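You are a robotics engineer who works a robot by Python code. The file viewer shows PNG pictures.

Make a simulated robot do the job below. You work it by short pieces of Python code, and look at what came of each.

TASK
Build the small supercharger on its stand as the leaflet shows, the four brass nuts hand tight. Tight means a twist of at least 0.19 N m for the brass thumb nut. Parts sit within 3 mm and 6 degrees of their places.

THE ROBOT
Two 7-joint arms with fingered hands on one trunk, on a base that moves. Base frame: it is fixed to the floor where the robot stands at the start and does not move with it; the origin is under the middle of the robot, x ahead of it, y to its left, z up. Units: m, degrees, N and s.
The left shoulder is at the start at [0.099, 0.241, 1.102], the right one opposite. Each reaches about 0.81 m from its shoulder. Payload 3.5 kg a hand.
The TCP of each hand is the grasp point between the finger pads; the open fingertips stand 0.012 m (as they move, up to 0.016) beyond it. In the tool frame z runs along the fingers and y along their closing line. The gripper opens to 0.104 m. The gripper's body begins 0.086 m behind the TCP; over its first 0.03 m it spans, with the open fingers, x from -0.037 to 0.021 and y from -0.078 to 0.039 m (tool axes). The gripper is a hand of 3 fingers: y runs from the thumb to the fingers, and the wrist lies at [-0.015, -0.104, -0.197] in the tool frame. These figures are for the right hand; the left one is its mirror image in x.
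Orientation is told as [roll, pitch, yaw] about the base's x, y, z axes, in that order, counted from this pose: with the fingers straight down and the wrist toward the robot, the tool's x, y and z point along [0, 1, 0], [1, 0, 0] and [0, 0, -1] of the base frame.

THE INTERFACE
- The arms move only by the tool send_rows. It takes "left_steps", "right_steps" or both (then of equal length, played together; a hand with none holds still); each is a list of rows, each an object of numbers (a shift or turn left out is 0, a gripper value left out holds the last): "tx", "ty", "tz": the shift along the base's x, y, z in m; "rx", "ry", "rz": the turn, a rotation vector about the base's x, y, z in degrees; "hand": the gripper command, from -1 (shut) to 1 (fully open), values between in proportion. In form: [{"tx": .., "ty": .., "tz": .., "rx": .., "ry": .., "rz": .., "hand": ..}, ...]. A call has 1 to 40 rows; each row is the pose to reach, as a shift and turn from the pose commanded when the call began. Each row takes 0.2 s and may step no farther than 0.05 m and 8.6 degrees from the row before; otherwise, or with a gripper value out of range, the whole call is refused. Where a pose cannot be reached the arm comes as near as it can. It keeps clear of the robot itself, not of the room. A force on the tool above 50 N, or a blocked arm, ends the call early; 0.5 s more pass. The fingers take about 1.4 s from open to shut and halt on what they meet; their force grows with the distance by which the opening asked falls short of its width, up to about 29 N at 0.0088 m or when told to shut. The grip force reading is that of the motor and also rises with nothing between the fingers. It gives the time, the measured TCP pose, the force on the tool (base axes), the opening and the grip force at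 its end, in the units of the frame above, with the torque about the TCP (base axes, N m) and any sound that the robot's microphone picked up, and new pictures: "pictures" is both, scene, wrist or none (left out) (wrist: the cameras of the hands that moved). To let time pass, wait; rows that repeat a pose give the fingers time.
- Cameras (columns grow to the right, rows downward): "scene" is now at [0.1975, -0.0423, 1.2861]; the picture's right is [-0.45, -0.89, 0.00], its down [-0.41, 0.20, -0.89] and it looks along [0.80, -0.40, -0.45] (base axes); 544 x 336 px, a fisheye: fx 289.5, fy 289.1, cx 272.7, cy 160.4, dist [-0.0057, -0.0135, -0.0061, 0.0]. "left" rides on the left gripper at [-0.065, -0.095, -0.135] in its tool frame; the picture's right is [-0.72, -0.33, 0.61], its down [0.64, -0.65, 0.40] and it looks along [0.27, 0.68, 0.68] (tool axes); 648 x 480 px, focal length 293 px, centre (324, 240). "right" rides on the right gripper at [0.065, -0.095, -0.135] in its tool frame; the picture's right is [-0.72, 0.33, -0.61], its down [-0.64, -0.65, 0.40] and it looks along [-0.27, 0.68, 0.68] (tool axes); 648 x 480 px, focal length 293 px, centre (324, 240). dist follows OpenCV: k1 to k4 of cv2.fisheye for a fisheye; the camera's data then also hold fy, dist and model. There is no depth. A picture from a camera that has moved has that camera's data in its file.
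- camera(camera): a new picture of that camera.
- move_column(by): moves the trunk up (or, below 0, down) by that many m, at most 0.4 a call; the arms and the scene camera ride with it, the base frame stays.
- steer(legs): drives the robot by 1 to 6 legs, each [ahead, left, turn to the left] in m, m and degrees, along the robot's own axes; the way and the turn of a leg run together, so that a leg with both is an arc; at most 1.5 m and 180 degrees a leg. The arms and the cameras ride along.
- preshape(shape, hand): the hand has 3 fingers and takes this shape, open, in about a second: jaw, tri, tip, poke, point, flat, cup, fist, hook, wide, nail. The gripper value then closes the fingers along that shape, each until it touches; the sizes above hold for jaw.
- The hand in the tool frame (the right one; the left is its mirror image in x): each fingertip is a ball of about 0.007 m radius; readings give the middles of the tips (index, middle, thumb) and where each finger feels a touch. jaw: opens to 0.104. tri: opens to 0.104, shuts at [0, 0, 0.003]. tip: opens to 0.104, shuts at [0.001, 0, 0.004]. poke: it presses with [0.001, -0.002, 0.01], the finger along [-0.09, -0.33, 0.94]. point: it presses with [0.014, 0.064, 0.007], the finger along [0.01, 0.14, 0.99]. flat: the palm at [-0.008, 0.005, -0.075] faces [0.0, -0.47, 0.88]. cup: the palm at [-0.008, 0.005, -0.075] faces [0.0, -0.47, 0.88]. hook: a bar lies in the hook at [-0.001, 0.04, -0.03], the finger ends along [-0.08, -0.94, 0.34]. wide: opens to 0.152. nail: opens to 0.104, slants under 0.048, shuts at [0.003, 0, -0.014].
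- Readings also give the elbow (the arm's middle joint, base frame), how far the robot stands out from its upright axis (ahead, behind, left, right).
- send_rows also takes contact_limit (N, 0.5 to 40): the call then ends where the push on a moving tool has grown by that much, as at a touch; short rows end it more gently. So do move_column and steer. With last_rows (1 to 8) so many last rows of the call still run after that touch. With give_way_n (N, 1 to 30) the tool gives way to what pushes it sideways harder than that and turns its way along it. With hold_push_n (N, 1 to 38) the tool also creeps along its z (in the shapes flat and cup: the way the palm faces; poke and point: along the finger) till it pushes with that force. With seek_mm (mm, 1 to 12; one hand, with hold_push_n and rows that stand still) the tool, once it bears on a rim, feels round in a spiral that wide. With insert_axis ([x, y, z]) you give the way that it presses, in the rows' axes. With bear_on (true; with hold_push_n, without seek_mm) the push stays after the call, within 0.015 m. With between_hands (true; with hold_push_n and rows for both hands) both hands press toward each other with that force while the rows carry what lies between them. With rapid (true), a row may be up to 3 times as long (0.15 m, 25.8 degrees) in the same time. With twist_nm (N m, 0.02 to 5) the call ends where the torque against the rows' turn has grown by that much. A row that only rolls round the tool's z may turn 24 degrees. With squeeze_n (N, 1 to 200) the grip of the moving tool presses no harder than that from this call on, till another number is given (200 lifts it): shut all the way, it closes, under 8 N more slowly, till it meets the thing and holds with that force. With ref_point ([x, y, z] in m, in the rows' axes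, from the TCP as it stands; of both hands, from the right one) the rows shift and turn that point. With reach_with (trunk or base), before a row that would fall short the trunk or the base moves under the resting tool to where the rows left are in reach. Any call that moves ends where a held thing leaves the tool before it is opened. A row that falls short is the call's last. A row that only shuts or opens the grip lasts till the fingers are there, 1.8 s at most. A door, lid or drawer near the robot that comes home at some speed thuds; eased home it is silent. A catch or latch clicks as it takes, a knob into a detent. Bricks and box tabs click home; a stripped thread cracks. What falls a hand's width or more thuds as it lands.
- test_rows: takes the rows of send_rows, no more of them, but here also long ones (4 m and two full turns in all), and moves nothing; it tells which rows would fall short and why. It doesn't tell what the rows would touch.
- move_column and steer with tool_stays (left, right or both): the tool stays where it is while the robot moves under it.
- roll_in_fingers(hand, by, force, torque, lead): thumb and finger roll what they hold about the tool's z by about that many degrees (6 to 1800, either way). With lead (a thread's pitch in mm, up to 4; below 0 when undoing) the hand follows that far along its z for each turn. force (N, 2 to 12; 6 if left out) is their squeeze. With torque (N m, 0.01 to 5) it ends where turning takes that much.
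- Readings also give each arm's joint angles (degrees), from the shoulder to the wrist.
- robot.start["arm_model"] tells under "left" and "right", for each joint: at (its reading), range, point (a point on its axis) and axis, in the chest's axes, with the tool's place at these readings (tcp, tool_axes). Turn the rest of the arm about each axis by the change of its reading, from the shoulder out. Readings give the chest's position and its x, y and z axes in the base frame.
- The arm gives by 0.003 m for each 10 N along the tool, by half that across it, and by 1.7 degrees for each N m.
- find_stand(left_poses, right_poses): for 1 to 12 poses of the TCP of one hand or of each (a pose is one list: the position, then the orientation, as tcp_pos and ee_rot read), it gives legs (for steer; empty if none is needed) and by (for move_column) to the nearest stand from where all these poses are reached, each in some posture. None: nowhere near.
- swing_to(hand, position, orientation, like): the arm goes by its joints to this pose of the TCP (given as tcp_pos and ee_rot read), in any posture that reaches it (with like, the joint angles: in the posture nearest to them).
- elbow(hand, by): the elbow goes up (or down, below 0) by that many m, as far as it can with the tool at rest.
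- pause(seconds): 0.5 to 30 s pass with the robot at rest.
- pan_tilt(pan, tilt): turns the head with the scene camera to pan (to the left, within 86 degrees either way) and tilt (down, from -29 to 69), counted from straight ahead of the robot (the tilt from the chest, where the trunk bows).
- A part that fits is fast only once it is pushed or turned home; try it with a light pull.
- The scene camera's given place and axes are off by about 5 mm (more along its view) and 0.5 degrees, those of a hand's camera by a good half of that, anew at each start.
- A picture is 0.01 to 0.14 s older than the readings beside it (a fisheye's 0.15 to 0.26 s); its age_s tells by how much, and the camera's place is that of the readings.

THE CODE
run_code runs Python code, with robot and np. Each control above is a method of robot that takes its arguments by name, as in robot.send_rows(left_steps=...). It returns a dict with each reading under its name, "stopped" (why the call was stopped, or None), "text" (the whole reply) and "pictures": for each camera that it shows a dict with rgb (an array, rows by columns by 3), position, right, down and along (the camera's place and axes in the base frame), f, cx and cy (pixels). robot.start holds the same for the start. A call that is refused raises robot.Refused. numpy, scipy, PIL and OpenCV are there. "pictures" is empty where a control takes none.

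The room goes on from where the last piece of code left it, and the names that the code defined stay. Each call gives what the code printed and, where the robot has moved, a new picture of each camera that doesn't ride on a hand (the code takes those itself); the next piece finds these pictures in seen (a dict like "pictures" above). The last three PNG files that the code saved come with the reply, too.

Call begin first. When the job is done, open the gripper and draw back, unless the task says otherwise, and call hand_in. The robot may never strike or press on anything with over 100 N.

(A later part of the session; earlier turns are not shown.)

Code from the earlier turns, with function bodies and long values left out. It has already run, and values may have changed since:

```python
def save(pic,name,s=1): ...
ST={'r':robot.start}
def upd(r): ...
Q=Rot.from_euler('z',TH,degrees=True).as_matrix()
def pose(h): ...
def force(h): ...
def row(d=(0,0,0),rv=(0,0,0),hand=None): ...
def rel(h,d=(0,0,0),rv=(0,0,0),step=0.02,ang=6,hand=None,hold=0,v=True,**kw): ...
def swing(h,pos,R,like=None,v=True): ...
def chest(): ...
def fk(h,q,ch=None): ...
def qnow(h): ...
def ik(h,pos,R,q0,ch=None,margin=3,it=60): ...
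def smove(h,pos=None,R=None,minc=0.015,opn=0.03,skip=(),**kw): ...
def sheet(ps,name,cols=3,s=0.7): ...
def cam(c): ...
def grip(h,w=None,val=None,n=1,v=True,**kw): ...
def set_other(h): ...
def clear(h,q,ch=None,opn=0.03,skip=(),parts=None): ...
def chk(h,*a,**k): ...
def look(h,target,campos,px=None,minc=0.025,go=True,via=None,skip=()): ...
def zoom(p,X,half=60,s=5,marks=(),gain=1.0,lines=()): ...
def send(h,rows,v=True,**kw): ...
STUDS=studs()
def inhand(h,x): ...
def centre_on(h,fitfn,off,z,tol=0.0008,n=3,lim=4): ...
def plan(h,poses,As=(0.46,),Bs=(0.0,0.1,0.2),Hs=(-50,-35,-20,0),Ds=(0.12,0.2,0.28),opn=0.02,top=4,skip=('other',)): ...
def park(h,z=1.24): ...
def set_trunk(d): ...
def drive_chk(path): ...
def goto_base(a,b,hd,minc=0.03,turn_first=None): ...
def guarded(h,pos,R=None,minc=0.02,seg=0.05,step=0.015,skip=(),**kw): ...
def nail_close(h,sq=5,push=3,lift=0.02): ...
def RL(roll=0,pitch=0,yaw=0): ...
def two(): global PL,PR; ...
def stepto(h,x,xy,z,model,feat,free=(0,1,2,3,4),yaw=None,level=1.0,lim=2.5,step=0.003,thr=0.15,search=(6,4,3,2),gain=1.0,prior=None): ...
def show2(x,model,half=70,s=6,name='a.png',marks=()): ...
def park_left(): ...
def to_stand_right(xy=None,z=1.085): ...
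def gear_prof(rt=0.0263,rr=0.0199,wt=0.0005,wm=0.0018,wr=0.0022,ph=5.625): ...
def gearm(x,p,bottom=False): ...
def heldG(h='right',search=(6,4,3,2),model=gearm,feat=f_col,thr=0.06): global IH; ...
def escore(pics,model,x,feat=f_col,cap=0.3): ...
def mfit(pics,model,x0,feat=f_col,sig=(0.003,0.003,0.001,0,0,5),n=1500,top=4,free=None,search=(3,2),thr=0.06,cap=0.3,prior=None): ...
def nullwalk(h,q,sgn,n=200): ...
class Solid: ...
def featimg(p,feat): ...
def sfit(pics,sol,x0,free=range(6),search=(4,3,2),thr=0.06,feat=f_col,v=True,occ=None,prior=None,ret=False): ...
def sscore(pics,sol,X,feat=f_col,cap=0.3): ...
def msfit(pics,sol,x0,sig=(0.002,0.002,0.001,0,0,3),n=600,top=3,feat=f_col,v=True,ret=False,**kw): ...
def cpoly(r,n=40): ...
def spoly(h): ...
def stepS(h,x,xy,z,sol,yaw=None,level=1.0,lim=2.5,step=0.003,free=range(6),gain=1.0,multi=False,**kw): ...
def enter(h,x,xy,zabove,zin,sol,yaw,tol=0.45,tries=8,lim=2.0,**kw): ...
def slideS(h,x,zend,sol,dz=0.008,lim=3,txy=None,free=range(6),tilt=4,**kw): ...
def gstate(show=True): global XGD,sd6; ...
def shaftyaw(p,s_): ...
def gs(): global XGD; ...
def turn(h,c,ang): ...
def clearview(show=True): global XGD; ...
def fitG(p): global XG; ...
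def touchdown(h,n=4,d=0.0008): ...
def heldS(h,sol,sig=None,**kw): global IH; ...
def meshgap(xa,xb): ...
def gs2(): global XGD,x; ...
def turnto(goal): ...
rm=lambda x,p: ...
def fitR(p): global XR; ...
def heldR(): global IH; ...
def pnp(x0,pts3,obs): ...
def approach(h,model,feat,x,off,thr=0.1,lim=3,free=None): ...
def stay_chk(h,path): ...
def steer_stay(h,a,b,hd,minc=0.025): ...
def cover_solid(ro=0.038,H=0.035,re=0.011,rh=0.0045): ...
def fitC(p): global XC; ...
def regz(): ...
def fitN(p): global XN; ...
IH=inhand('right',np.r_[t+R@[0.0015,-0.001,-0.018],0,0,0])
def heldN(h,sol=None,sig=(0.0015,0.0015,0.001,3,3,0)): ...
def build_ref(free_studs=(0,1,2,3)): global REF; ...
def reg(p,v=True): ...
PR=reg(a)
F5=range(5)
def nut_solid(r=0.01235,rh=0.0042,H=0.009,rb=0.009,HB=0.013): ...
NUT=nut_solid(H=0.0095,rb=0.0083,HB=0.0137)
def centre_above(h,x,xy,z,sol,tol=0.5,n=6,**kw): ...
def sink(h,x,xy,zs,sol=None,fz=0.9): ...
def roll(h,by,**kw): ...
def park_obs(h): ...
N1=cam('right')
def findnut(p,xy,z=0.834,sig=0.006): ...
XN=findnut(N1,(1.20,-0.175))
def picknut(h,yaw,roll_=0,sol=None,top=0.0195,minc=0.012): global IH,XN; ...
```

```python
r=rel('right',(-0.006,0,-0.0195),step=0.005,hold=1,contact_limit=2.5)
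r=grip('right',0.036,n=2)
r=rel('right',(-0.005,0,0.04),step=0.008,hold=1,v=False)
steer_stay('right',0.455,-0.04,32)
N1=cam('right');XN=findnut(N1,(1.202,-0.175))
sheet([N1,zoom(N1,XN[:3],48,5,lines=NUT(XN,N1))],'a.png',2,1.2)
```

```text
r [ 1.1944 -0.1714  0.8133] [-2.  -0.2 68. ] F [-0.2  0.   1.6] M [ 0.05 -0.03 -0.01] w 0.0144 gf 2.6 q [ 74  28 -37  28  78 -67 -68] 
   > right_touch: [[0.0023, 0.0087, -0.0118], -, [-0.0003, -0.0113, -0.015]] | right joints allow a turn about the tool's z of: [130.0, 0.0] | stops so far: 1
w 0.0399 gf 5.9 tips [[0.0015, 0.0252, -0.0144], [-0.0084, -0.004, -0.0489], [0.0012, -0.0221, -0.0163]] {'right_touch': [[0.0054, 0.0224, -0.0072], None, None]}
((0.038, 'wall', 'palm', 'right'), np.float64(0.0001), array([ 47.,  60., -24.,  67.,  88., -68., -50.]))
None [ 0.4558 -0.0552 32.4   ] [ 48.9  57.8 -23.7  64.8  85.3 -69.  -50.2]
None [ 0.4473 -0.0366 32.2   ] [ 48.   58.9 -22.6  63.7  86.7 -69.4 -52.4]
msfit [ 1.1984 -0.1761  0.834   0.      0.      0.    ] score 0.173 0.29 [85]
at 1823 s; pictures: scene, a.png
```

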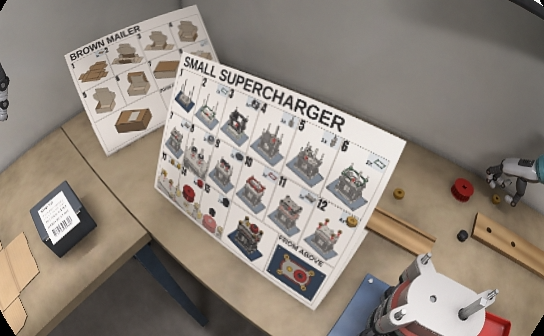

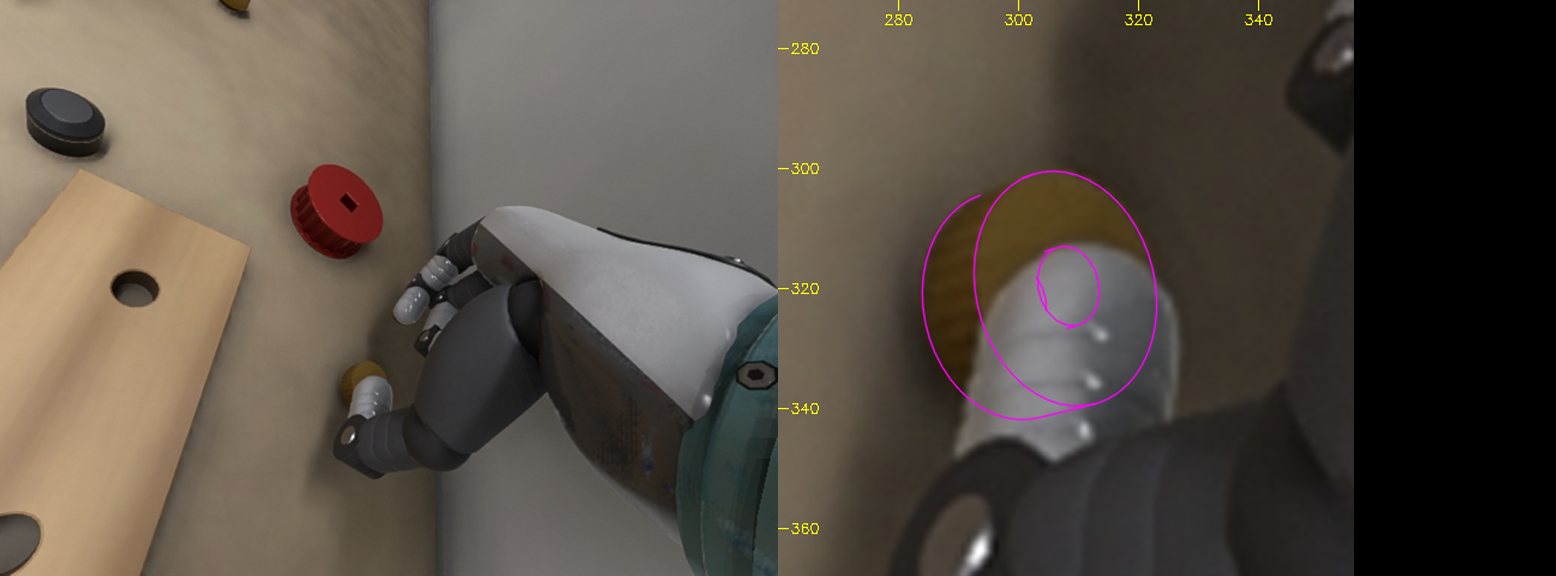

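```python
x=picknut('right',65,0)
```

```text
r [ 1.1997 -0.1784  0.8506] [ 0.  -0.1 65.2] F [ 0.1 -0.7 -0.5] M [0.01 0.   0.  ] w 0.0359 gf 0.1 q [ 52  57 -23  57  86 -71 -53] 
   clear [(0.022, 'wall', 'palm'), (0.093, 'table', 'palm')]
  d [  1.7   2.2 -20.6]
  d [-0.1 -2.  -1.6]
  d [  1.1   2.2 -11.8]
  d [ 0.8 -1.3  0.6]
r [ 1.2039 -0.1744  0.813 ] [-0.1 -0.3 65.2] F [ 0.1 -1.2  2.6] M [ 0.04  0.01 -0.02] w 0.0351 gf 0.1 q [ 52  53 -23  50  85 -68 -58] 
   [[0.0042, 0.0212, -0.0061], None, None]
r [ 1.2039 -0.1749  0.8126] [-0.1 -0.2 65.1] F [ 0.4 -0.4  3.3] M [ 0.04  0.02 -0.02] w 0.0183 gf 5.8 q [ 52  53 -23  50  85 -68 -58] 
   [[0.004, 0.0123, -0.0121], None, [0.002, -0.0132, -0.0139]]
r [ 1.2047 -0.1743  0.8315] [-0.1 -0.2 65. ] F [ 0.3  0.3 -0.8] M [ 0.01  0.   -0.02] w 0.0191 gf 3.0 q [ 52  55 -23  53  85 -70 -56] 
   [[0.0034, 0.0109, -0.0131], None, [0.0016, -0.0126, -0.0155]]
held [ 0.0045 -0.0023 -0.0213] [-2.9  0.5  0. ] 0.27 [96] 0.0191 3.0 [[0.0034, 0.0109, -0.0131], None, [0.0016, -0.0126, -0.0155]]
at 1834 s; pictures: scene, b.png
```

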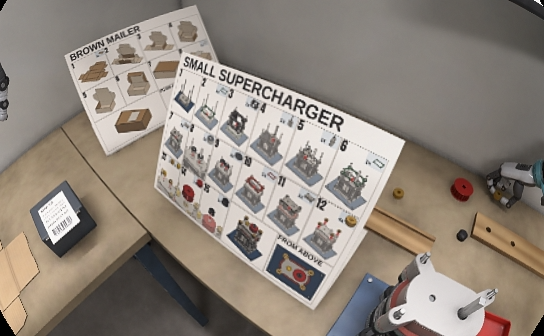

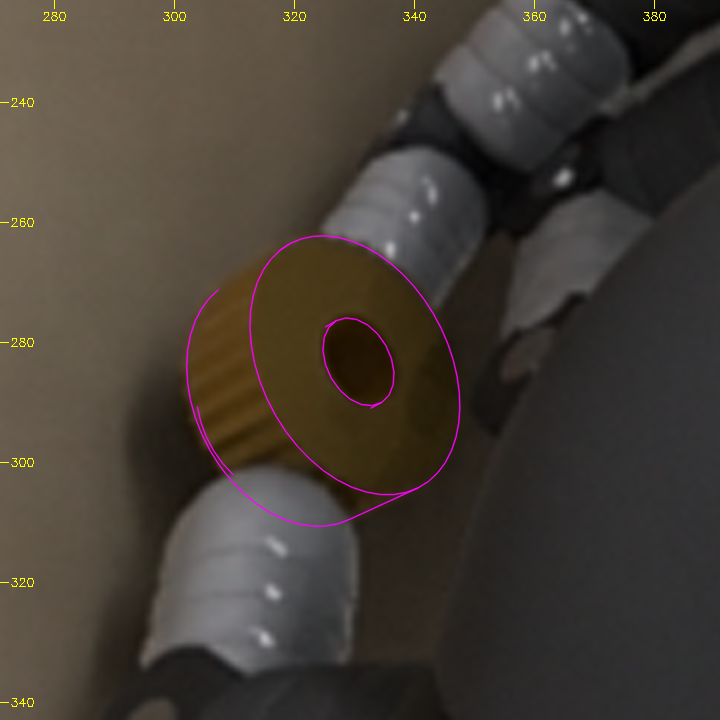

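```python
r=grip('right',val=-1,n=2,squeeze_n=6);p,x=heldN('right')
guarded('right',(1.17,-0.20,0.89),RL(0,0,55),step=0.012);p,x=heldN('right')
steer_stay('right',0.445,-0.04,15)
guarded('right',(1.10,-0.24,0.91),RL(0,0,30),step=0.012);p,x=heldN('right')
print(drive_chk([(0.445,-0.04,0),(0.28,0.02,0)]))
```

```text
w 0.0191 gf 2.8 tips [[0.0029, 0.0165, -0.0121], [-0.0091, -0.0047, -0.0542], [0.001, -0.0195, -0.0146]] {'right_touch': [[0.0043, 0.0103, -0.0121], None, [0.0017, -0.0132, -0.015]]}
held [ 0.0046 -0.0023 -0.0213] [-2.7  0.4 -0. ] 0.29 [95] 0.0191 2.8 [[0.0043, 0.0103, -0.0121], None, [0.0017, -0.0132, -0.015]]
r [ 1.1694 -0.2001  0.8916] [ 0.2  0.2 54.7] F [ 0.6 -0.1 -0.1] M [-0.01  0.01  0.02] w 0.0191 gf 2.9 q [ 37  69 -16  77  88 -66 -32] 
   clear [(0.049, 'wall', 'palm'), (0.121, 'studs', 'up')]
held [ 0.0038 -0.0015 -0.0209] [ -2.4   1.8 -10.3] 0.23 [93] 0.0191 2.9 [[0.0043, 0.0111, -0.0129], None, [0.0024, -0.0128, -0.0147]]
((0.051, 'wall', 'palm', 'right'), np.float64(0.0001), array([ 69.,  37., -34.,  57.,  71., -74., -37.]))
None [ 0.4529 -0.0365 15.5   ] [ 68.5  37.5 -32.5  57.2  71.2 -74.2 -38.2]
r [ 1.0997 -0.2411  0.911 ] [-0.2 -0.1 29.9] F [-0.6 -0.1  0.3] M [ 0.03 -0.01  0.02] w 0.0191 gf 6.3 q [ 49  56 -26  97  60 -72   7] 
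   clear [(0.119, 'wall', 'palm'), (0.136, 'monitor', 'fore')]
held [ 0.0033 -0.0012 -0.0203] [  0.7  -1.2 -35.1] 0.19 [95] 0.0191 6.3 [[0.0037, 0.0103, -0.0143], None, [0.0016, -0.0134, -0.0149]]
(0.105, 'leaf', 'fing', 'left')
at 1843 s; pictures: scene
```

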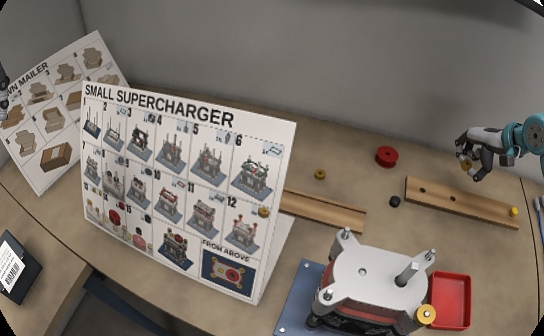

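```python
goto_base(0.28,0.02,0,turn_first=True);set_trunk(0.12)
p,x=heldN('right')
guarded('right',(0.84,-0.24,1.04),RL(0,0,0),step=0.012)
def over_stud(h,i,yaw=0,z=1.05):
    global IH
    R=RL(0,0,yaw);guarded(h,np.r_[STUDS[i][:2],z]-R@IH[0],R,minc=0.005,step=0.01);return heldN(h)[1]
x=over_stud('right',2)
PL=look('left',(0.79,-0.09,1.0),(0.66,0.07,1.10))
x=msfit(two(),NUT,x,sig=(0.001,0.001,0.001,2,2,0),free=F5)
sheet([PR,PL],'a.png',2,1.3)
```

```text
base [ 0.2813  0.0191 -0.3   ] (0.1, 'leaf', 'fing', 'left')
trunk 0.12 None
held [ 0.0038 -0.0008 -0.0192] [  0.3  -0.9 -50.8] 0.23 [88] 0.0178 6.4 [[0.0041, 0.011, -0.0139], None, [0.0014, -0.0122, -0.014]]
r [ 0.8394 -0.2395  1.0398] [-0.3  0.6  0.1] F [-0.3 -0.5 -0.2] M [0.02 0.04 0.  ] w 0.0178 gf 5.7 q [ 58  38 -31 105  41 -96  33] 
   clear [(0.116, 'studs', 'thumb'), (0.152, 'shaft', 'thumb')]
r [ 0.8215 -0.1194  1.0299] [0.4 0.1 0. ] F [ 0.7 -0.5 -0.5] M [ 0.03 -0.   -0.02] w 0.0184 gf 5.8 q [  60   24  -41  108   30 -104   46] 
   clear [(0.015, 'studs', 'fing'), (0.033, 'shaft', 'thumb')]
held [ 0.0038 -0.001  -0.0203] [ -1.7   0.5 -65. ] 0.21 [89] 0.0184 5.8 [[0.0035, 0.0106, -0.014], None, [0.0019, -0.0121, -0.0151]]
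no look pose 0
msfit [  0.8232  -0.1152   1.0505  -1.8775   0.2315 -65.0008] score 0.127 0.22 [87, 0]
at 1856 s; pictures: scene, a.png
```

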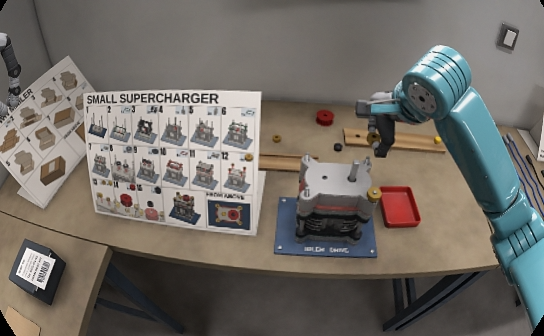

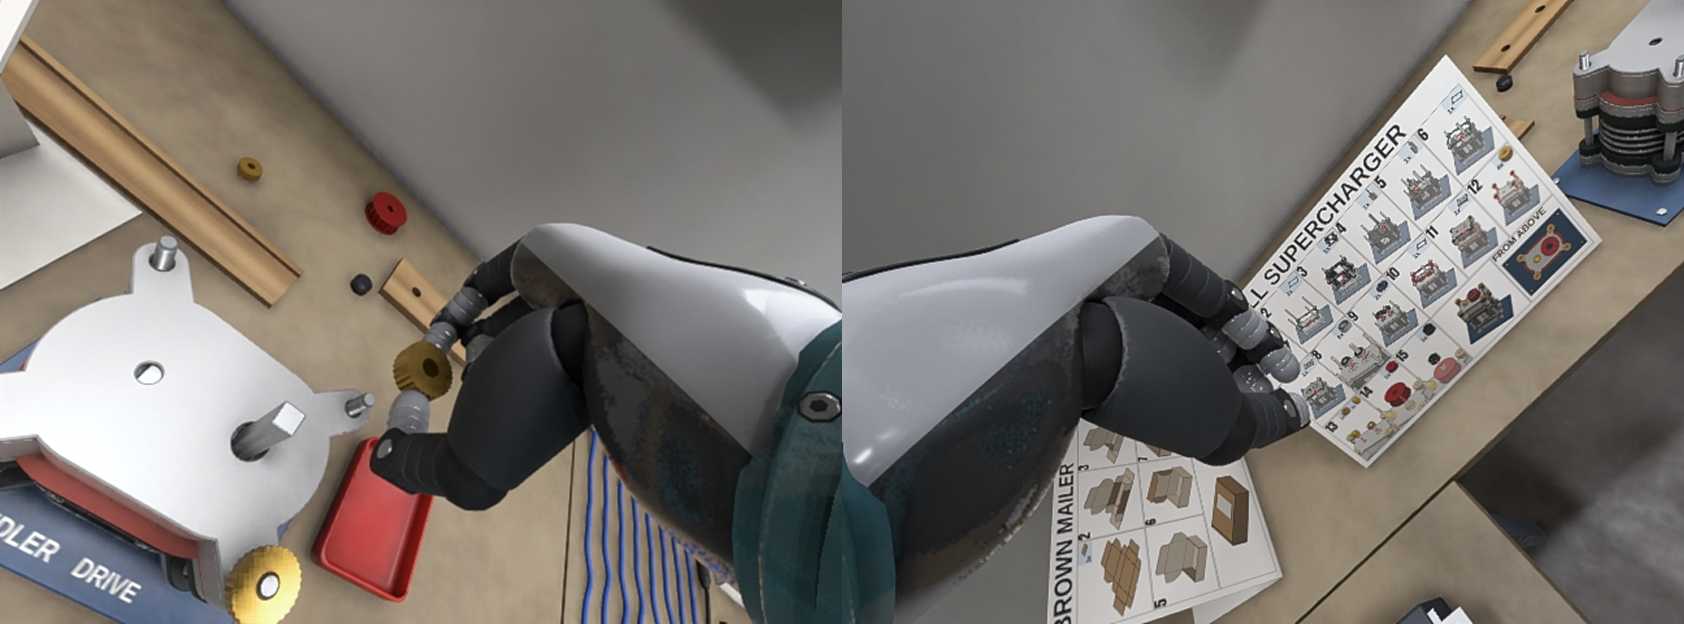

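```python
print(qnow('left'))
guarded('left',(0.72,0.14,1.16),RL(0,0,-30))
PL=look('left',(0.80,-0.09,1.0),(0.69,0.08,1.13))
x=msfit(two(),NUT,x,sig=(0.001,0.001,0.001,2,2,0),free=F5)
sheet([PR,PL],'a.png',2,1.3)
```

```text
[ 39.2 102.    7.7 120.  107.1 -84.1  22.4]
l [0.7195 0.1394 1.1601] [  0.1   0.3 -29.9] F [-0.6  0.8  0.2] M [0.03 0.01 0.  ] w 0.0049 gf 0.1 q [-25 142  49 122 101 -43  47] 
   clear [(0.102, 'chest', 'cam'), (0.151, 'other', 'fing')]
no look pose 0
msfit [  0.8225  -0.1149   1.0511  -0.197    0.4972 -65.0008] score 0.262 0.24 [92, 105]
at 1863 s; pictures: scene, a.png
```

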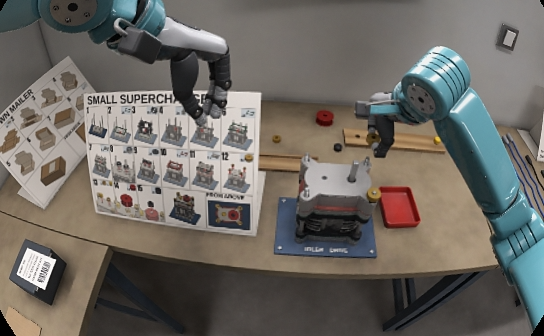

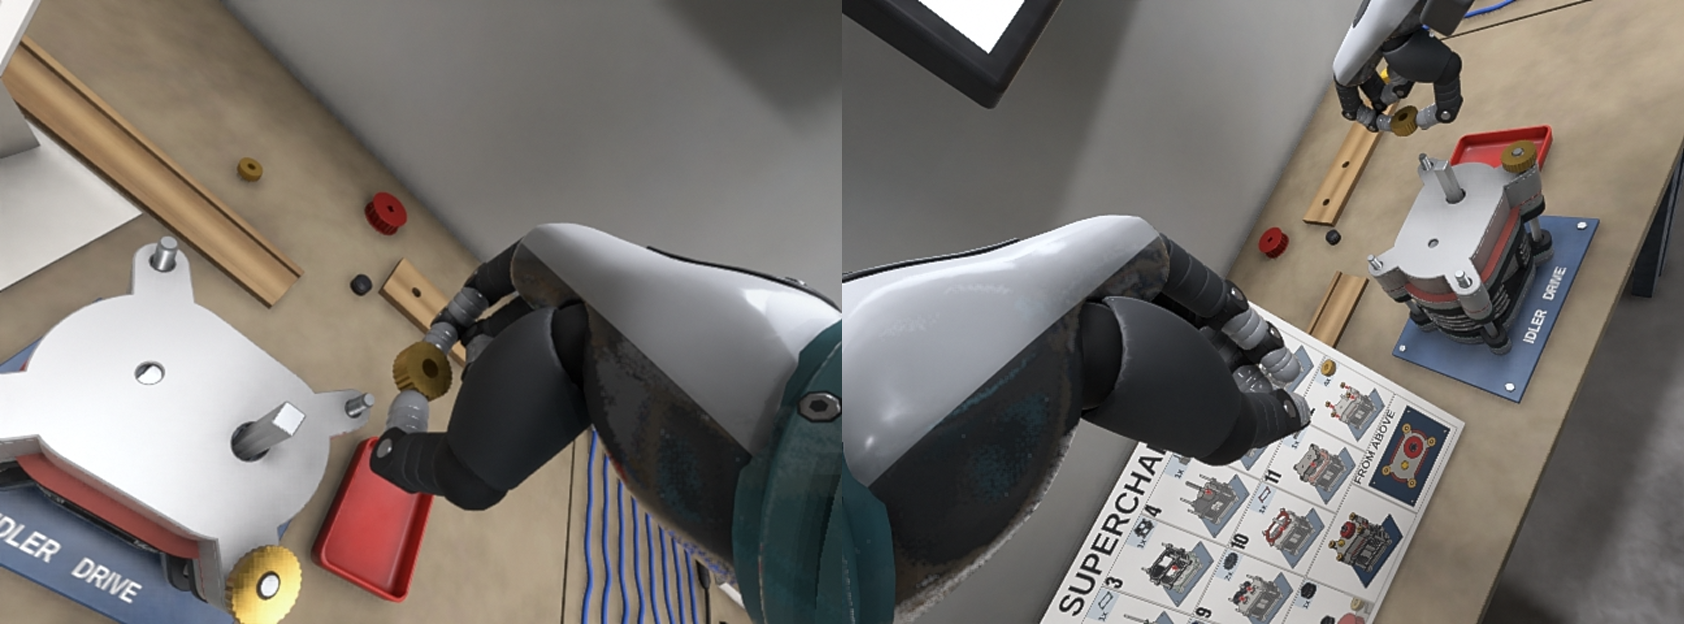

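```python
def jpath(h,q1,n=9):
    set_other(h);q0=qnow(h);return min(clear(h,q0+s*(np.array(q1)-q0),opn=ST['r'][h+'_width']/2)[0] for s in np.linspace(0,1,n)[1:])
def unflip(h,tg,Rt,seed=(80,60,-50,115,65,-85,40)):
    q1,e=ik(h,tg,Rt,seed);w=jpath(h,q1);print(q1.round(),e,w)
    if e>1e-3 or w[0]<0.04: raise RuntimeError('no')
    qm=(qnow(h)+q1)/2;pm_,Rm_,_,_=fk(h,qm,chest());print(pm_)
    swing(h,pm_,Rm_,like=qm);swing(h,tg,Rt,like=q1)
unflip('left',(0.70,0.22,1.19),RL(0,0,-20))
PL=look('left',(0.80,-0.09,1.0),(0.69,0.08,1.13))
x=msfit(two(),NUT,x,sig=(0.001,0.001,0.001,2,2,0),free=F5)
sheet([PR,PL],'a.png',2,1.3)
```

```text
[  91.   52.  -46.  127.   82. -101.   48.] 2.183482525603168e-05 (0.091, 'chest', 'cam')
[0.698  0.3888 1.19  ]
l [0.6978 0.3892 1.1897] [-11.8  -4.4   7.2] F [-0.6  0.   0.9] M [0.   0.03 0.  ] w 0.0049 gf 0.0 q [ 35  96   1 125  90 -73  48] 
l [0.6996 0.2205 1.1889] [ -0.2   0.  -20. ] F [ 0.  -0.1  0.7] M [-0.02 -0.03 -0.01] w 0.0049 gf 0.0 q [  90   52  -45  127   81 -102   48] 
look [0.8372 0.0212 1.0611] [ 20. -18. -64.] (0.048, 'studs', 'thumb') [ 74.1  28.2 -64.5 105.2  48.2 -55.7   6.8]
msfit [  0.822   -0.1147   1.0516  -1.1476  -0.2022 -65.0008] score 0.255 0.3 [90, 113]
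at 1871 s; pictures: scene, a.png
```

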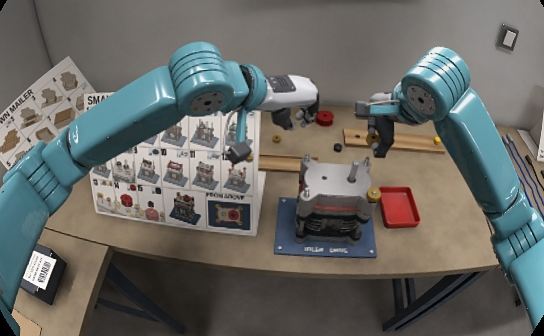

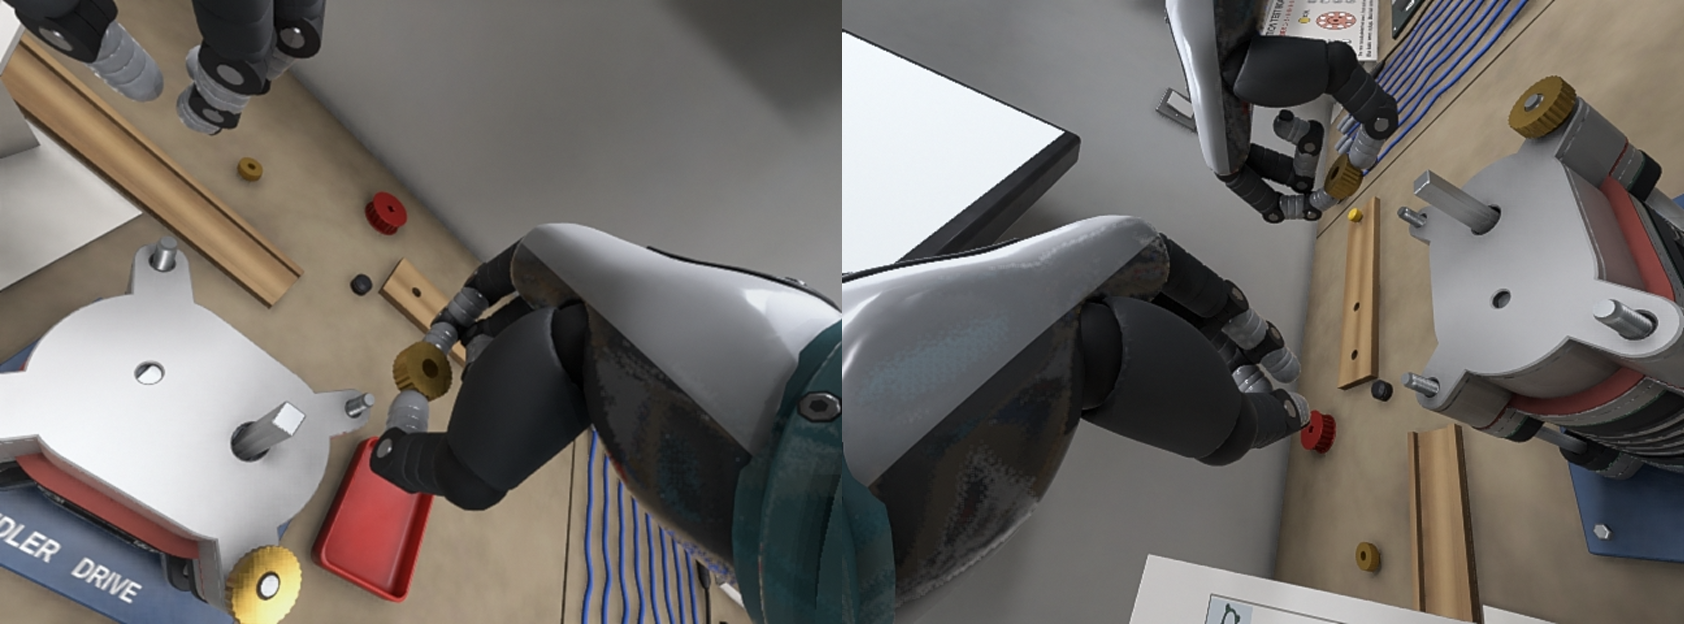

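```python
def putnut(h,i,x):
    t,R=pose(h);w=chk(h,t-[0,0,t[2]-0.977],R,0.015,('studs','shaft'));print(w)
    if w[0][0]<0.012: raise RuntimeError('clearance')
    x,ok=stepS(h,x,STUDS[i],1.022,NUT,step=0.006,free=F5,level=0.6)
    x=centre_above(h,x,STUDS[i],1.0165,NUT,free=F5,tol=0.6)
    for z in (1.012,1.008,1.0045):
        x,ok=stepS(h,x,STUDS[i],z,NUT,level=0,gain=0.6,step=0.001,lim=1.5,free=F5)
        if x[2]>z+0.002:break
    if x[2]<1.0065: x=sink(h,x,STUDS[i],(1.0025,1.001,0.9995))
    sheet([zoom(p,STUDS[i]+[0,0.0,0.0],45,9,lines=NUT(x,p),gain=1.4) for p in (PR,PL)],'a.png',2,1)
    return x
x=putnut('right',2,x)
```

```text
((0.064, 'other', 'cam'), 0.0, array([ 54.,  26., -44., 107.,  26., -96.,  47.]))
[-0.4 -0.3] 1.0222 [ -0.5   0.  -65. ] 0.26 [88, 107] F [-0.  -0.5 -1.1] 0.0178 6.2
[-0.3 -0.3] 1.0163 [  0.5   0.3 -65. ] 0.25 [86, 107] F [-0.1 -0.8 -0.7] 0.0178 6.4
[-0.   1.1] 1.0129 [ -0.4  -2.2 -65. ] 0.26 [94, 113] F [0.6 0.7 0.1] 0.0178 5.9
r [ 0.8238 -0.1199  0.9874] [ 1.1 -0.7  0.1] F [ 0.9 -0.3 -0.8] M [-0.03  0.03  0.03] w 0.0178 gf 5.7 q [ 54  26 -43 108  27 -96  47] STOP stopped in row 6 (right hand): the force on the tool changed by as much as was asked; the commanded pose now lies on the row's line, as far along as the tool got
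   > right_touch: [[0.0042, 0.0113, -0.0134], -, [0.0001, -0.0121, -0.0144]] | right joints allow a turn about the tool's z of: [30.0, -150.0] | stops so far: 1 | stopped in row 6 (right hand): the force on the tool changed by as much as was asked; the commanded pose now lies on the row's line, as far along as the tool got
[ 0.3 -1. ] 1.0081 [  2.1   1.6 -65. ] 0.24 [94, 108] F [ 0.9 -0.3 -0.8] 0.0178 5.7
[0.1 0.2] 1.0047 [  0.6   0.3 -65. ] 0.29 [88, 112] F [ 1.1 -0.5 -0.8] 0.0178 6.1
r [ 0.8232 -0.1207  0.984 ] [ 1.1 -0.7  0.1] F [ 1.2 -0.4  0.7] M [0.04 0.   0.01] w 0.0175 gf 5.6 q [ 54  26 -43 108  26 -96  47] STOP stopped in row 3 (right hand): the force on the tool changed by as much as was asked; the commanded pose now lies on the row's line, as far along as the tool got
   > right_touch: [[0.0043, 0.0114, -0.0143], -, [0.0026, -0.0119, -0.0155]] | right joints allow a turn about the tool's z of: [30.0, -150.0] | stops so far: 1 | stopped in row 3 (right hand): the force on the tool changed by as much as was asked; the commanded pose now lies on the row's line, as far along as the tool got
[0.3 0.3] 1.0038 [  0.1   0.  -66.9] 0.31 [95, 121] F [ 1.2 -0.4  0.7] 0.0175 5.6
    [ 1.2 -0.5 -0.9] [ 0.8228 -0.1208  0.9847]
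at 1880 s; pictures: scene, a.png
```

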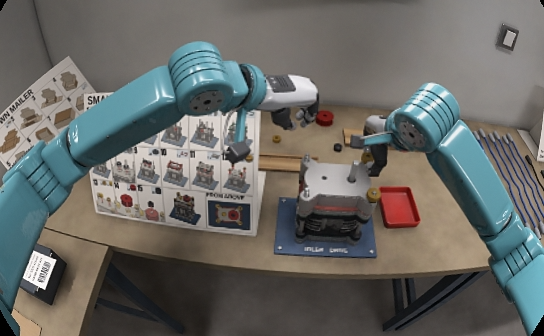

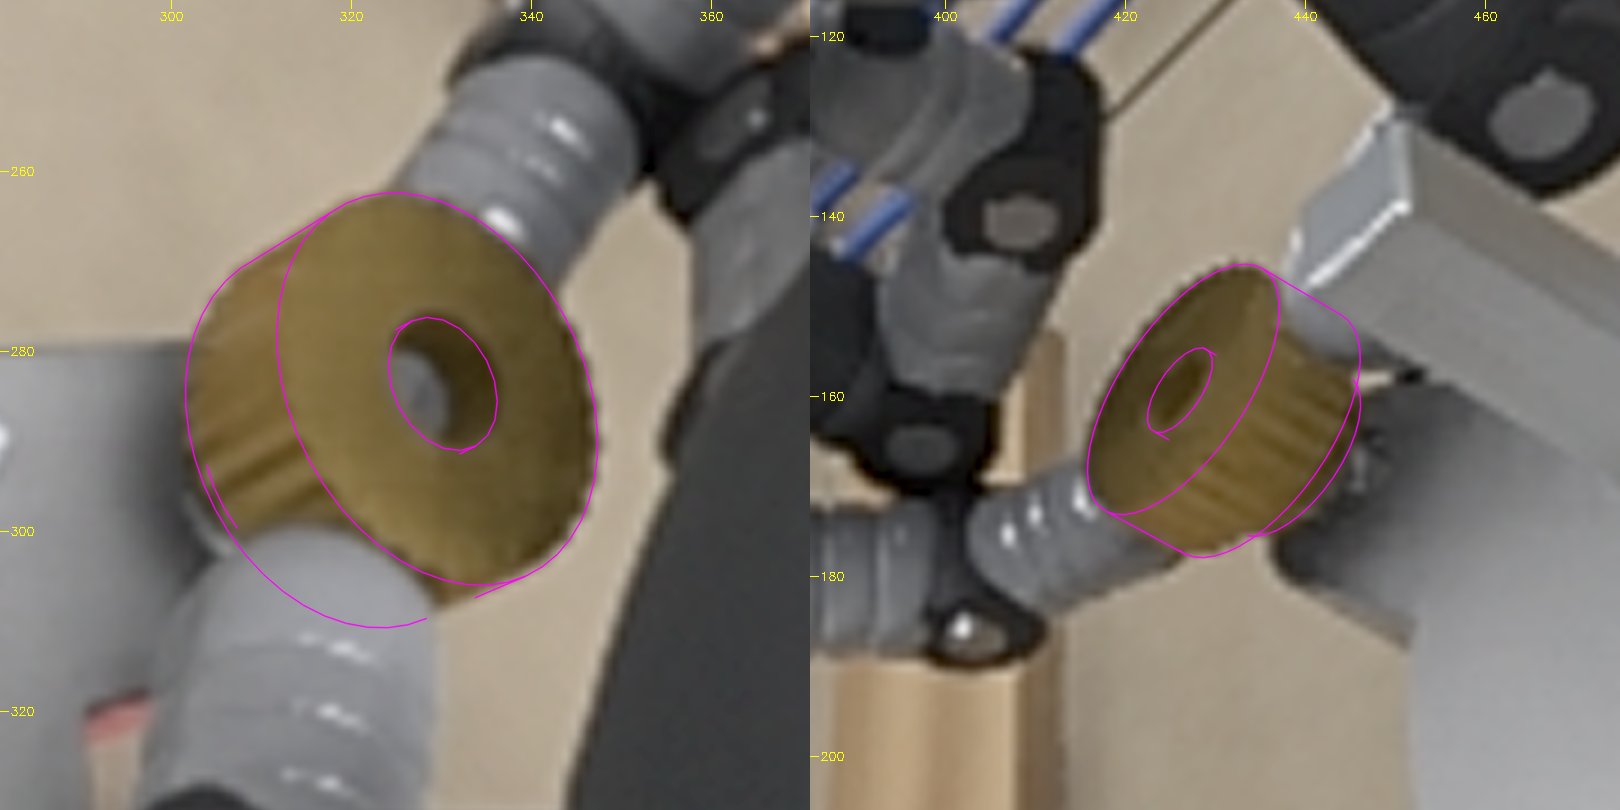

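```python
import inspect
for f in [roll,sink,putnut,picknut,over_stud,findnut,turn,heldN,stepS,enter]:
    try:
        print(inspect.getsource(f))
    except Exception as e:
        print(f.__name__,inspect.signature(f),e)
print(pose('right'))
PR,PL=two()
save(PR['rgb'],'r.png') if False else None
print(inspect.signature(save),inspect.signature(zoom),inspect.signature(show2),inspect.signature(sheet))
```

```text
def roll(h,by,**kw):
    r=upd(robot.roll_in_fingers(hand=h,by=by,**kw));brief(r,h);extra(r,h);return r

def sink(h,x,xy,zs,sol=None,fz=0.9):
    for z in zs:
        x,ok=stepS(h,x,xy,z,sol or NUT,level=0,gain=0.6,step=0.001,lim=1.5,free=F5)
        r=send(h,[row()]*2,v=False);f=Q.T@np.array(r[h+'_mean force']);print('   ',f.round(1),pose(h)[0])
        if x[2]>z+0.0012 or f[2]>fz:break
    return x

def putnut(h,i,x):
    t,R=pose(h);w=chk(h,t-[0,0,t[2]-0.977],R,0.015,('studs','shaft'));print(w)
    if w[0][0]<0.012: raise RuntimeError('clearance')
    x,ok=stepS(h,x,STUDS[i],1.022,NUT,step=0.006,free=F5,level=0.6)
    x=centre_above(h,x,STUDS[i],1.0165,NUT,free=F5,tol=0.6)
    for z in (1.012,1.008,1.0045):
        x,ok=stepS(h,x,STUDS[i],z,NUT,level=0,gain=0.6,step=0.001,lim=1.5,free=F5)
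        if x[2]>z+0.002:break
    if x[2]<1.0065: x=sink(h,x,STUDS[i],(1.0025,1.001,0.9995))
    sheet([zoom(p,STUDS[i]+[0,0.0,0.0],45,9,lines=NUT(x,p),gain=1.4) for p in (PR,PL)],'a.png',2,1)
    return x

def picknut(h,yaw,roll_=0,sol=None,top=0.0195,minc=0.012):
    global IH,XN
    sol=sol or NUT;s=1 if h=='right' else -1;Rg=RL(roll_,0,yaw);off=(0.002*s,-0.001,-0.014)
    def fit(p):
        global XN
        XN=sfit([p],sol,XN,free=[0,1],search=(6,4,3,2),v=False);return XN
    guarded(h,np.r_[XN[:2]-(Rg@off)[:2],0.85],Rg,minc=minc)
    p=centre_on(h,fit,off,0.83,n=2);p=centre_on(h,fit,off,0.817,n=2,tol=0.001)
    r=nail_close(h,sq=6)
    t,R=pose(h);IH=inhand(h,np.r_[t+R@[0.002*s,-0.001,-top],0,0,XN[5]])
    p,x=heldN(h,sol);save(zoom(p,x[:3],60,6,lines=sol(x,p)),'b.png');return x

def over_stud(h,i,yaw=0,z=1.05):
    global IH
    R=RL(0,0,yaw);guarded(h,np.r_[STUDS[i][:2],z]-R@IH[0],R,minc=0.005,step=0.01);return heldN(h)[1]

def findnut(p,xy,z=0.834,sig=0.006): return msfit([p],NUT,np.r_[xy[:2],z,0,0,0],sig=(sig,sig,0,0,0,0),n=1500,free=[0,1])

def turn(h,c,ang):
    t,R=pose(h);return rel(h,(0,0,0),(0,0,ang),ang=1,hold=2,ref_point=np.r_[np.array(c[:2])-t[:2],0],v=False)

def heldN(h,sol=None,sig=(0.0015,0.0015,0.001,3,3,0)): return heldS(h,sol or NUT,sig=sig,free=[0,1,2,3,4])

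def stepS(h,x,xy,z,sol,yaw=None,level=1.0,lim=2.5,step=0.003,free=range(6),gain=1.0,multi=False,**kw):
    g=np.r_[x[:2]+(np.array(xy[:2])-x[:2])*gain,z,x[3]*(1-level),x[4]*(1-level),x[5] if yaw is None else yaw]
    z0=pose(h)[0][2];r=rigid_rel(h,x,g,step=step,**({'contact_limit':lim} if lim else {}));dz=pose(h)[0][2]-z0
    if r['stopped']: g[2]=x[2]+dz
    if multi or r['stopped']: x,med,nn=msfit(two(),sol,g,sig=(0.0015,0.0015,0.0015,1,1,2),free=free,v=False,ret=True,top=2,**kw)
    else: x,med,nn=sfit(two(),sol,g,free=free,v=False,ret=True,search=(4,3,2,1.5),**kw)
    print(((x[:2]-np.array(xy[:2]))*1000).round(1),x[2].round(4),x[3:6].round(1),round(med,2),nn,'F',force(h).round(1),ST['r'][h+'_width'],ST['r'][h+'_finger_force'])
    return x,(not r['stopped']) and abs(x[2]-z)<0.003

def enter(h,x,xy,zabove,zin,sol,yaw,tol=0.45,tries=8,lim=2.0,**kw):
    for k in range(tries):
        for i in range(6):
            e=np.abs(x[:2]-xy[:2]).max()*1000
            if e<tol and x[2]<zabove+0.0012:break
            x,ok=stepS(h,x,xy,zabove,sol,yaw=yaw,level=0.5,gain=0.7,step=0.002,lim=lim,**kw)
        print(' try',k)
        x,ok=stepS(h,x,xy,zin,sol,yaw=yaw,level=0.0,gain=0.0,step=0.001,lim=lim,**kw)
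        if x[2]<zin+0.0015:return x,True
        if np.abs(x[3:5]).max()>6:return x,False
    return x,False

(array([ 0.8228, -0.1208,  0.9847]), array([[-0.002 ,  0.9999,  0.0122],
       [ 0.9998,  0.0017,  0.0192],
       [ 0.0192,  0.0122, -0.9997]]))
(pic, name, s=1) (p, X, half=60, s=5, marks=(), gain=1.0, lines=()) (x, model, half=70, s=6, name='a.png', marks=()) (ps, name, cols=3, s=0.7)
at 1880 s; pictures: none, as the robot has not moved
```

```python
x,med,nn=sfit([PR,PL],NUT,x,free=F5,v=False,ret=True,search=(4,3,2,1.5));print(x,med,nn,STUDS[2])
sheet([zoom(p,STUDS[2]+[0,0.0,0.0],55,7,lines=NUT(x,p),gain=1.4) for p in (PR,PL)],'a.png',2,1)
sheet([PR['rgb'],PL['rgb']],'b.png',2,1) if False else None
print(force('right'))
```

```text
[  0.8225  -0.1162   1.0044  -0.161    0.2231 -66.9239] 0.2759136098788685 [97, 119] [ 0.8224 -0.1162  1.    ]
[ 2.3086 -0.0141 -0.7   ]
at 1880 s; pictures: a.png
```

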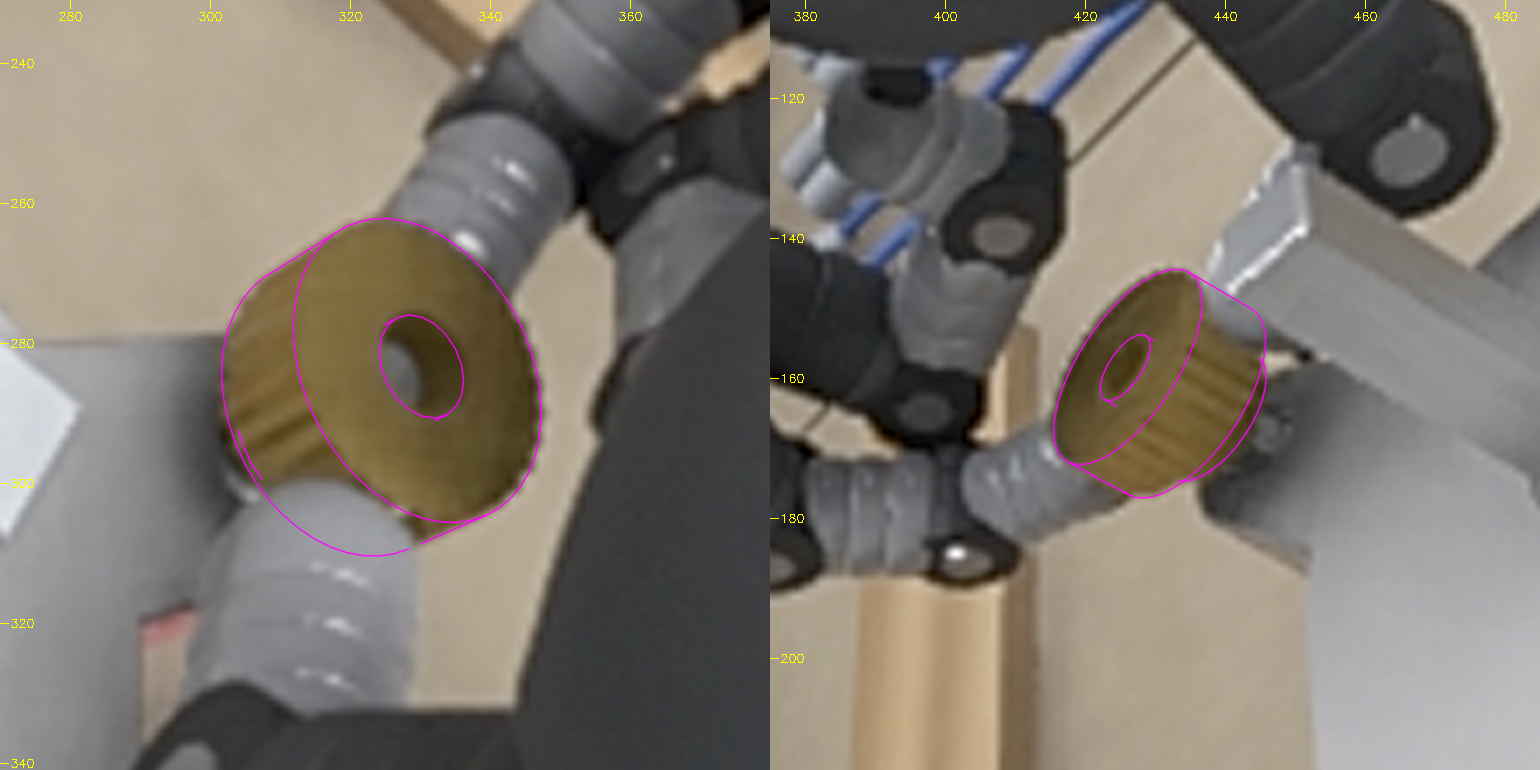

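```python
x=sink('right',x,STUDS[2],(1.0030,1.002,1.001))
print(x)
```

```text
r [ 0.8229 -0.1209  0.9845] [ 1.1 -0.9  0. ] F [ 2.9 -0.  -1.1] M [0.   0.05 0.  ] w 0.0175 gf 6.6 q [ 54  26 -43 108  26 -96  47] STOP stopped in row 2 (right hand): the force on the tool changed by as much as was asked; the commanded pose now lies on the row's line, as far along as the tool got
   > right_touch: [[0.0028, 0.0112, -0.0132], -, [0.0008, -0.012, -0.0141]] | right joints allow a turn about the tool's z of: [30.0, -150.0] | stops so far: 1 | stopped in row 2 (right hand): the force on the tool changed by as much as was asked; the commanded pose now lies on the row's line, as far along as the tool got
[0.2 0.2] 1.0044 [  0.2   0.5 -66.9] 0.3 [95, 122] F [ 2.9 -0.  -1.1] 0.0175 6.6
    [ 3.4  0.6 -0.9] [ 0.8229 -0.1209  0.9845]
[  0.8225  -0.116    1.0044   0.2088   0.5115 -66.9239]
at 1881 s; pictures: scene
```

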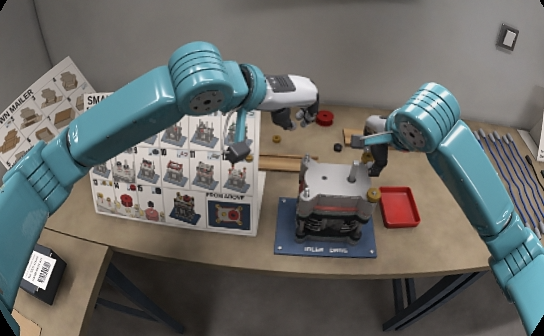

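```python
def mf(h,n=3):
    r=send(h,[row()]*n,v=False);return Q.T@np.array(r[h+'_mean force'])
print(mf('right'))
r=rel('right',(0.0005,0,0),v=False);print(mf('right'),pose('right')[0])
for i in range(3):
    r=rel('right',(0,0,-0.0007),v=False);f=mf('right');print(f,pose('right')[0])
    if f[2]>0.8:break
```

```text
[ 3.4454  0.3714 -1.    ]
[ 3.4628 -0.8277 -0.39  ] [ 0.8229 -0.1206  0.9845]
[ 2.882   0.0283 -0.44  ] [ 0.8229 -0.1207  0.9844]
[ 3.4212 -0.0551 -0.14  ] [ 0.8225 -0.1218  0.9825]
[ 2.8896 -0.0636  0.26  ] [ 0.8225 -0.1218  0.9825]
at 1886 s; pictures: scene
```

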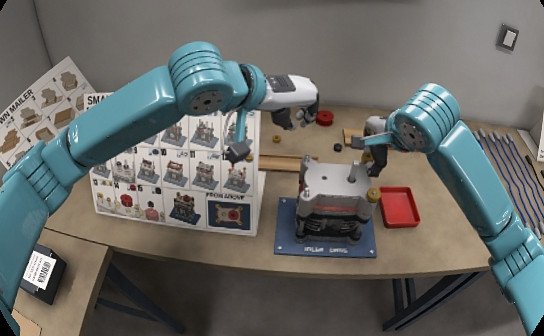

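```python
PR,PL=two();x=sfit([PR,PL],NUT,x-[0,0,0.002,0,0,0],free=F5,v=False,search=(4,3,2,1.5));print(x,STUDS[2])
sheet([zoom(p,STUDS[2]+[0,0.0,0.0],55,7,lines=NUT(x,p),gain=1.4) for p in (PR,PL)],'a.png',2,1)
print(ST['r']['text'])
```

```text
[  0.8227  -0.1162   1.0036   0.914    0.6774 -66.9239] [ 0.8224 -0.1162  1.    ]
time: 1886.3
left_tcp_pos: [0.806, -0.2287, 1.0611]
left_ee_rot: [19.7, -18.1, -81.1]
left_wrist_force: [0.4, 0.1, -0.7]
left_mean force: [0.0, -0.1, 0.21]
left_moment: [0.01, 0.01, 0.0]
left_width: 0.0049
left_finger_force: 0.0
left_shape: jaw
left_fingertips: [[-0.0064, 0.0096, 0.0037], [0.0106, 0.009, 0.004], [0.0001, -0.0099, 0.003]]
left_joint angles: [74.1, 28.2, -64.5, 105.2, 48.3, -55.7, 6.8]
left_elbow: [0.6894, 0.1839, 1.1308]
right_tcp_pos: [0.7491, -0.3609, 0.9825]
right_ee_rot: [1.1, -0.9, -17.3]
right_wrist_force: [3.5, -0.8, 0.1]
right_mean force: [2.74, -0.92, 0.26]
right_moment: [0.06, 0.06, -0.01]
right_width: 0.0181
right_finger_force: 5.7
right_shape: nail
right_fingertips: [[0.0031, 0.016, -0.0139], [-0.0086, -0.0017, -0.0594], [0.0034, -0.0175, -0.0151]]
right_touch: [[0.0035, 0.0105, -0.0137], -, [0.0026, -0.0117, -0.0147]]
right_joint angles: [53.6, 25.9, -42.8, 108.2, 26.1, -95.8, 46.7]
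right_elbow: [0.4329, -0.486, 1.0493]
right joints allow a turn about the tool's z of: [80.0, -150.0]
trunk travel left (down, up): [-0.32, 0.434]
robot x, y, heading: [0.2739, -0.0651, -17.6]
stands out: [0.602, 0.24, 0.429, 0.427]
chest position: [0.3119, -0.073, 1.2266]
chest axes: [[0.9475, -0.2995, -0.112], [0.3014, 0.9535, 0.0], [0.1068, -0.0338, 0.9937]]
head pan, tilt: [5.1, 45.0]
stops so far: 1
at 1886 s; pictures: a.png
```

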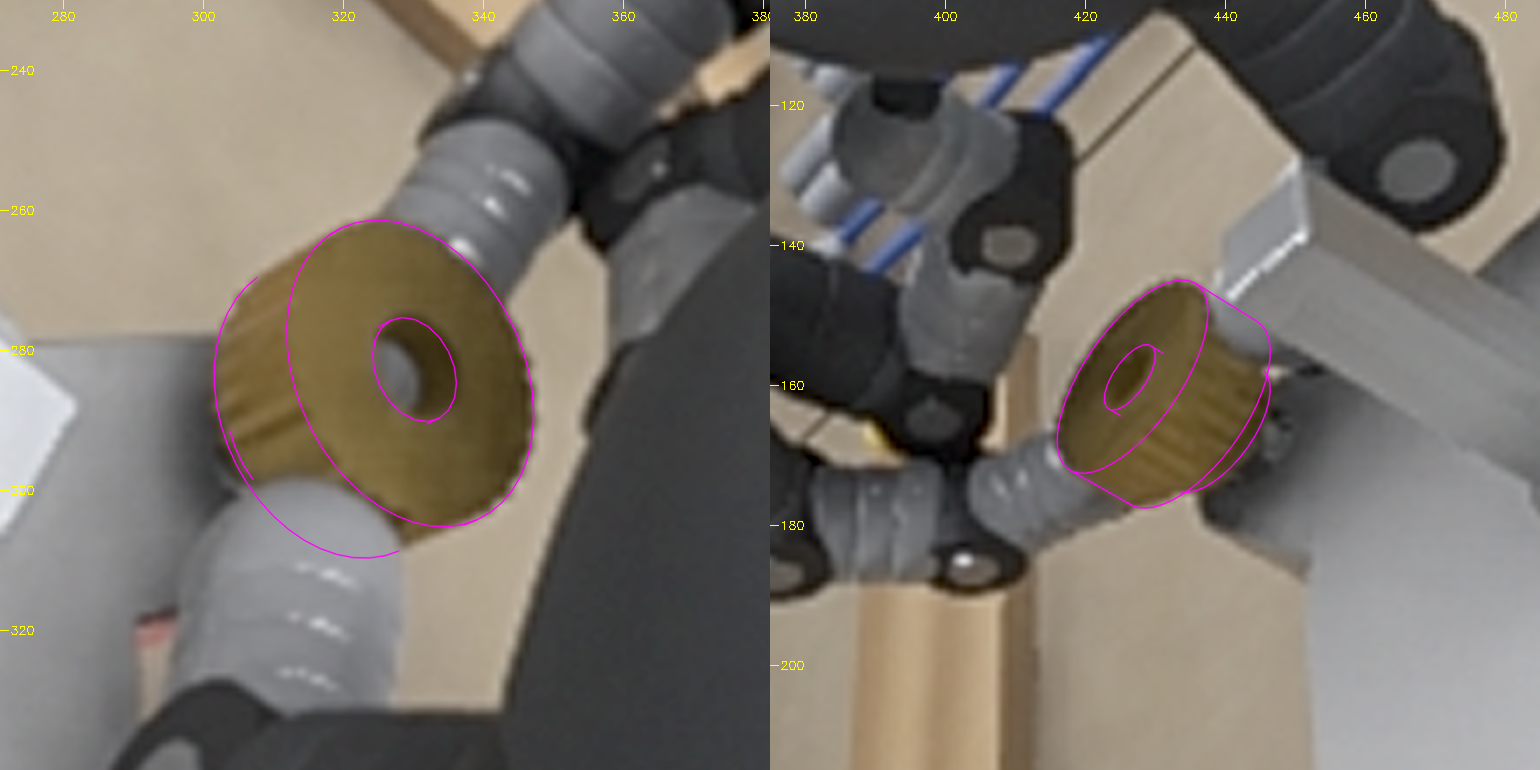

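```python
r=roll('right',360,lead=1.25)
PR,PL=two();x=sfit([PR,PL],NUT,x-[0,0,0.001,0,0,0],free=F5,v=False,search=(4,3,2,1.5));print(x,STUDS[2])
sheet([zoom(p,STUDS[2]+[0,0.0,0.0],55,7,lines=NUT(x,p),gain=1.4) for p in (PR,PL)],'a.png',2,1)
```

```text
r [ 0.8216 -0.1203  0.9808] [ 1.1 -0.8  0.1] F [ 0.6 -0.7  0.7] M [ 0.01 -0.01 -0.01] w 0.0249 gf 0.1 q [ 54  26 -43 108  26 -96  47] 
   > stops so far: 1 | fingers rolled: 358.0 | strokes: 11
[  0.8235  -0.1165   1.0005  -0.1461   0.5568 -66.9239] [ 0.8224 -0.1162  1.    ]
at 1909 s; pictures: scene, a.png
```

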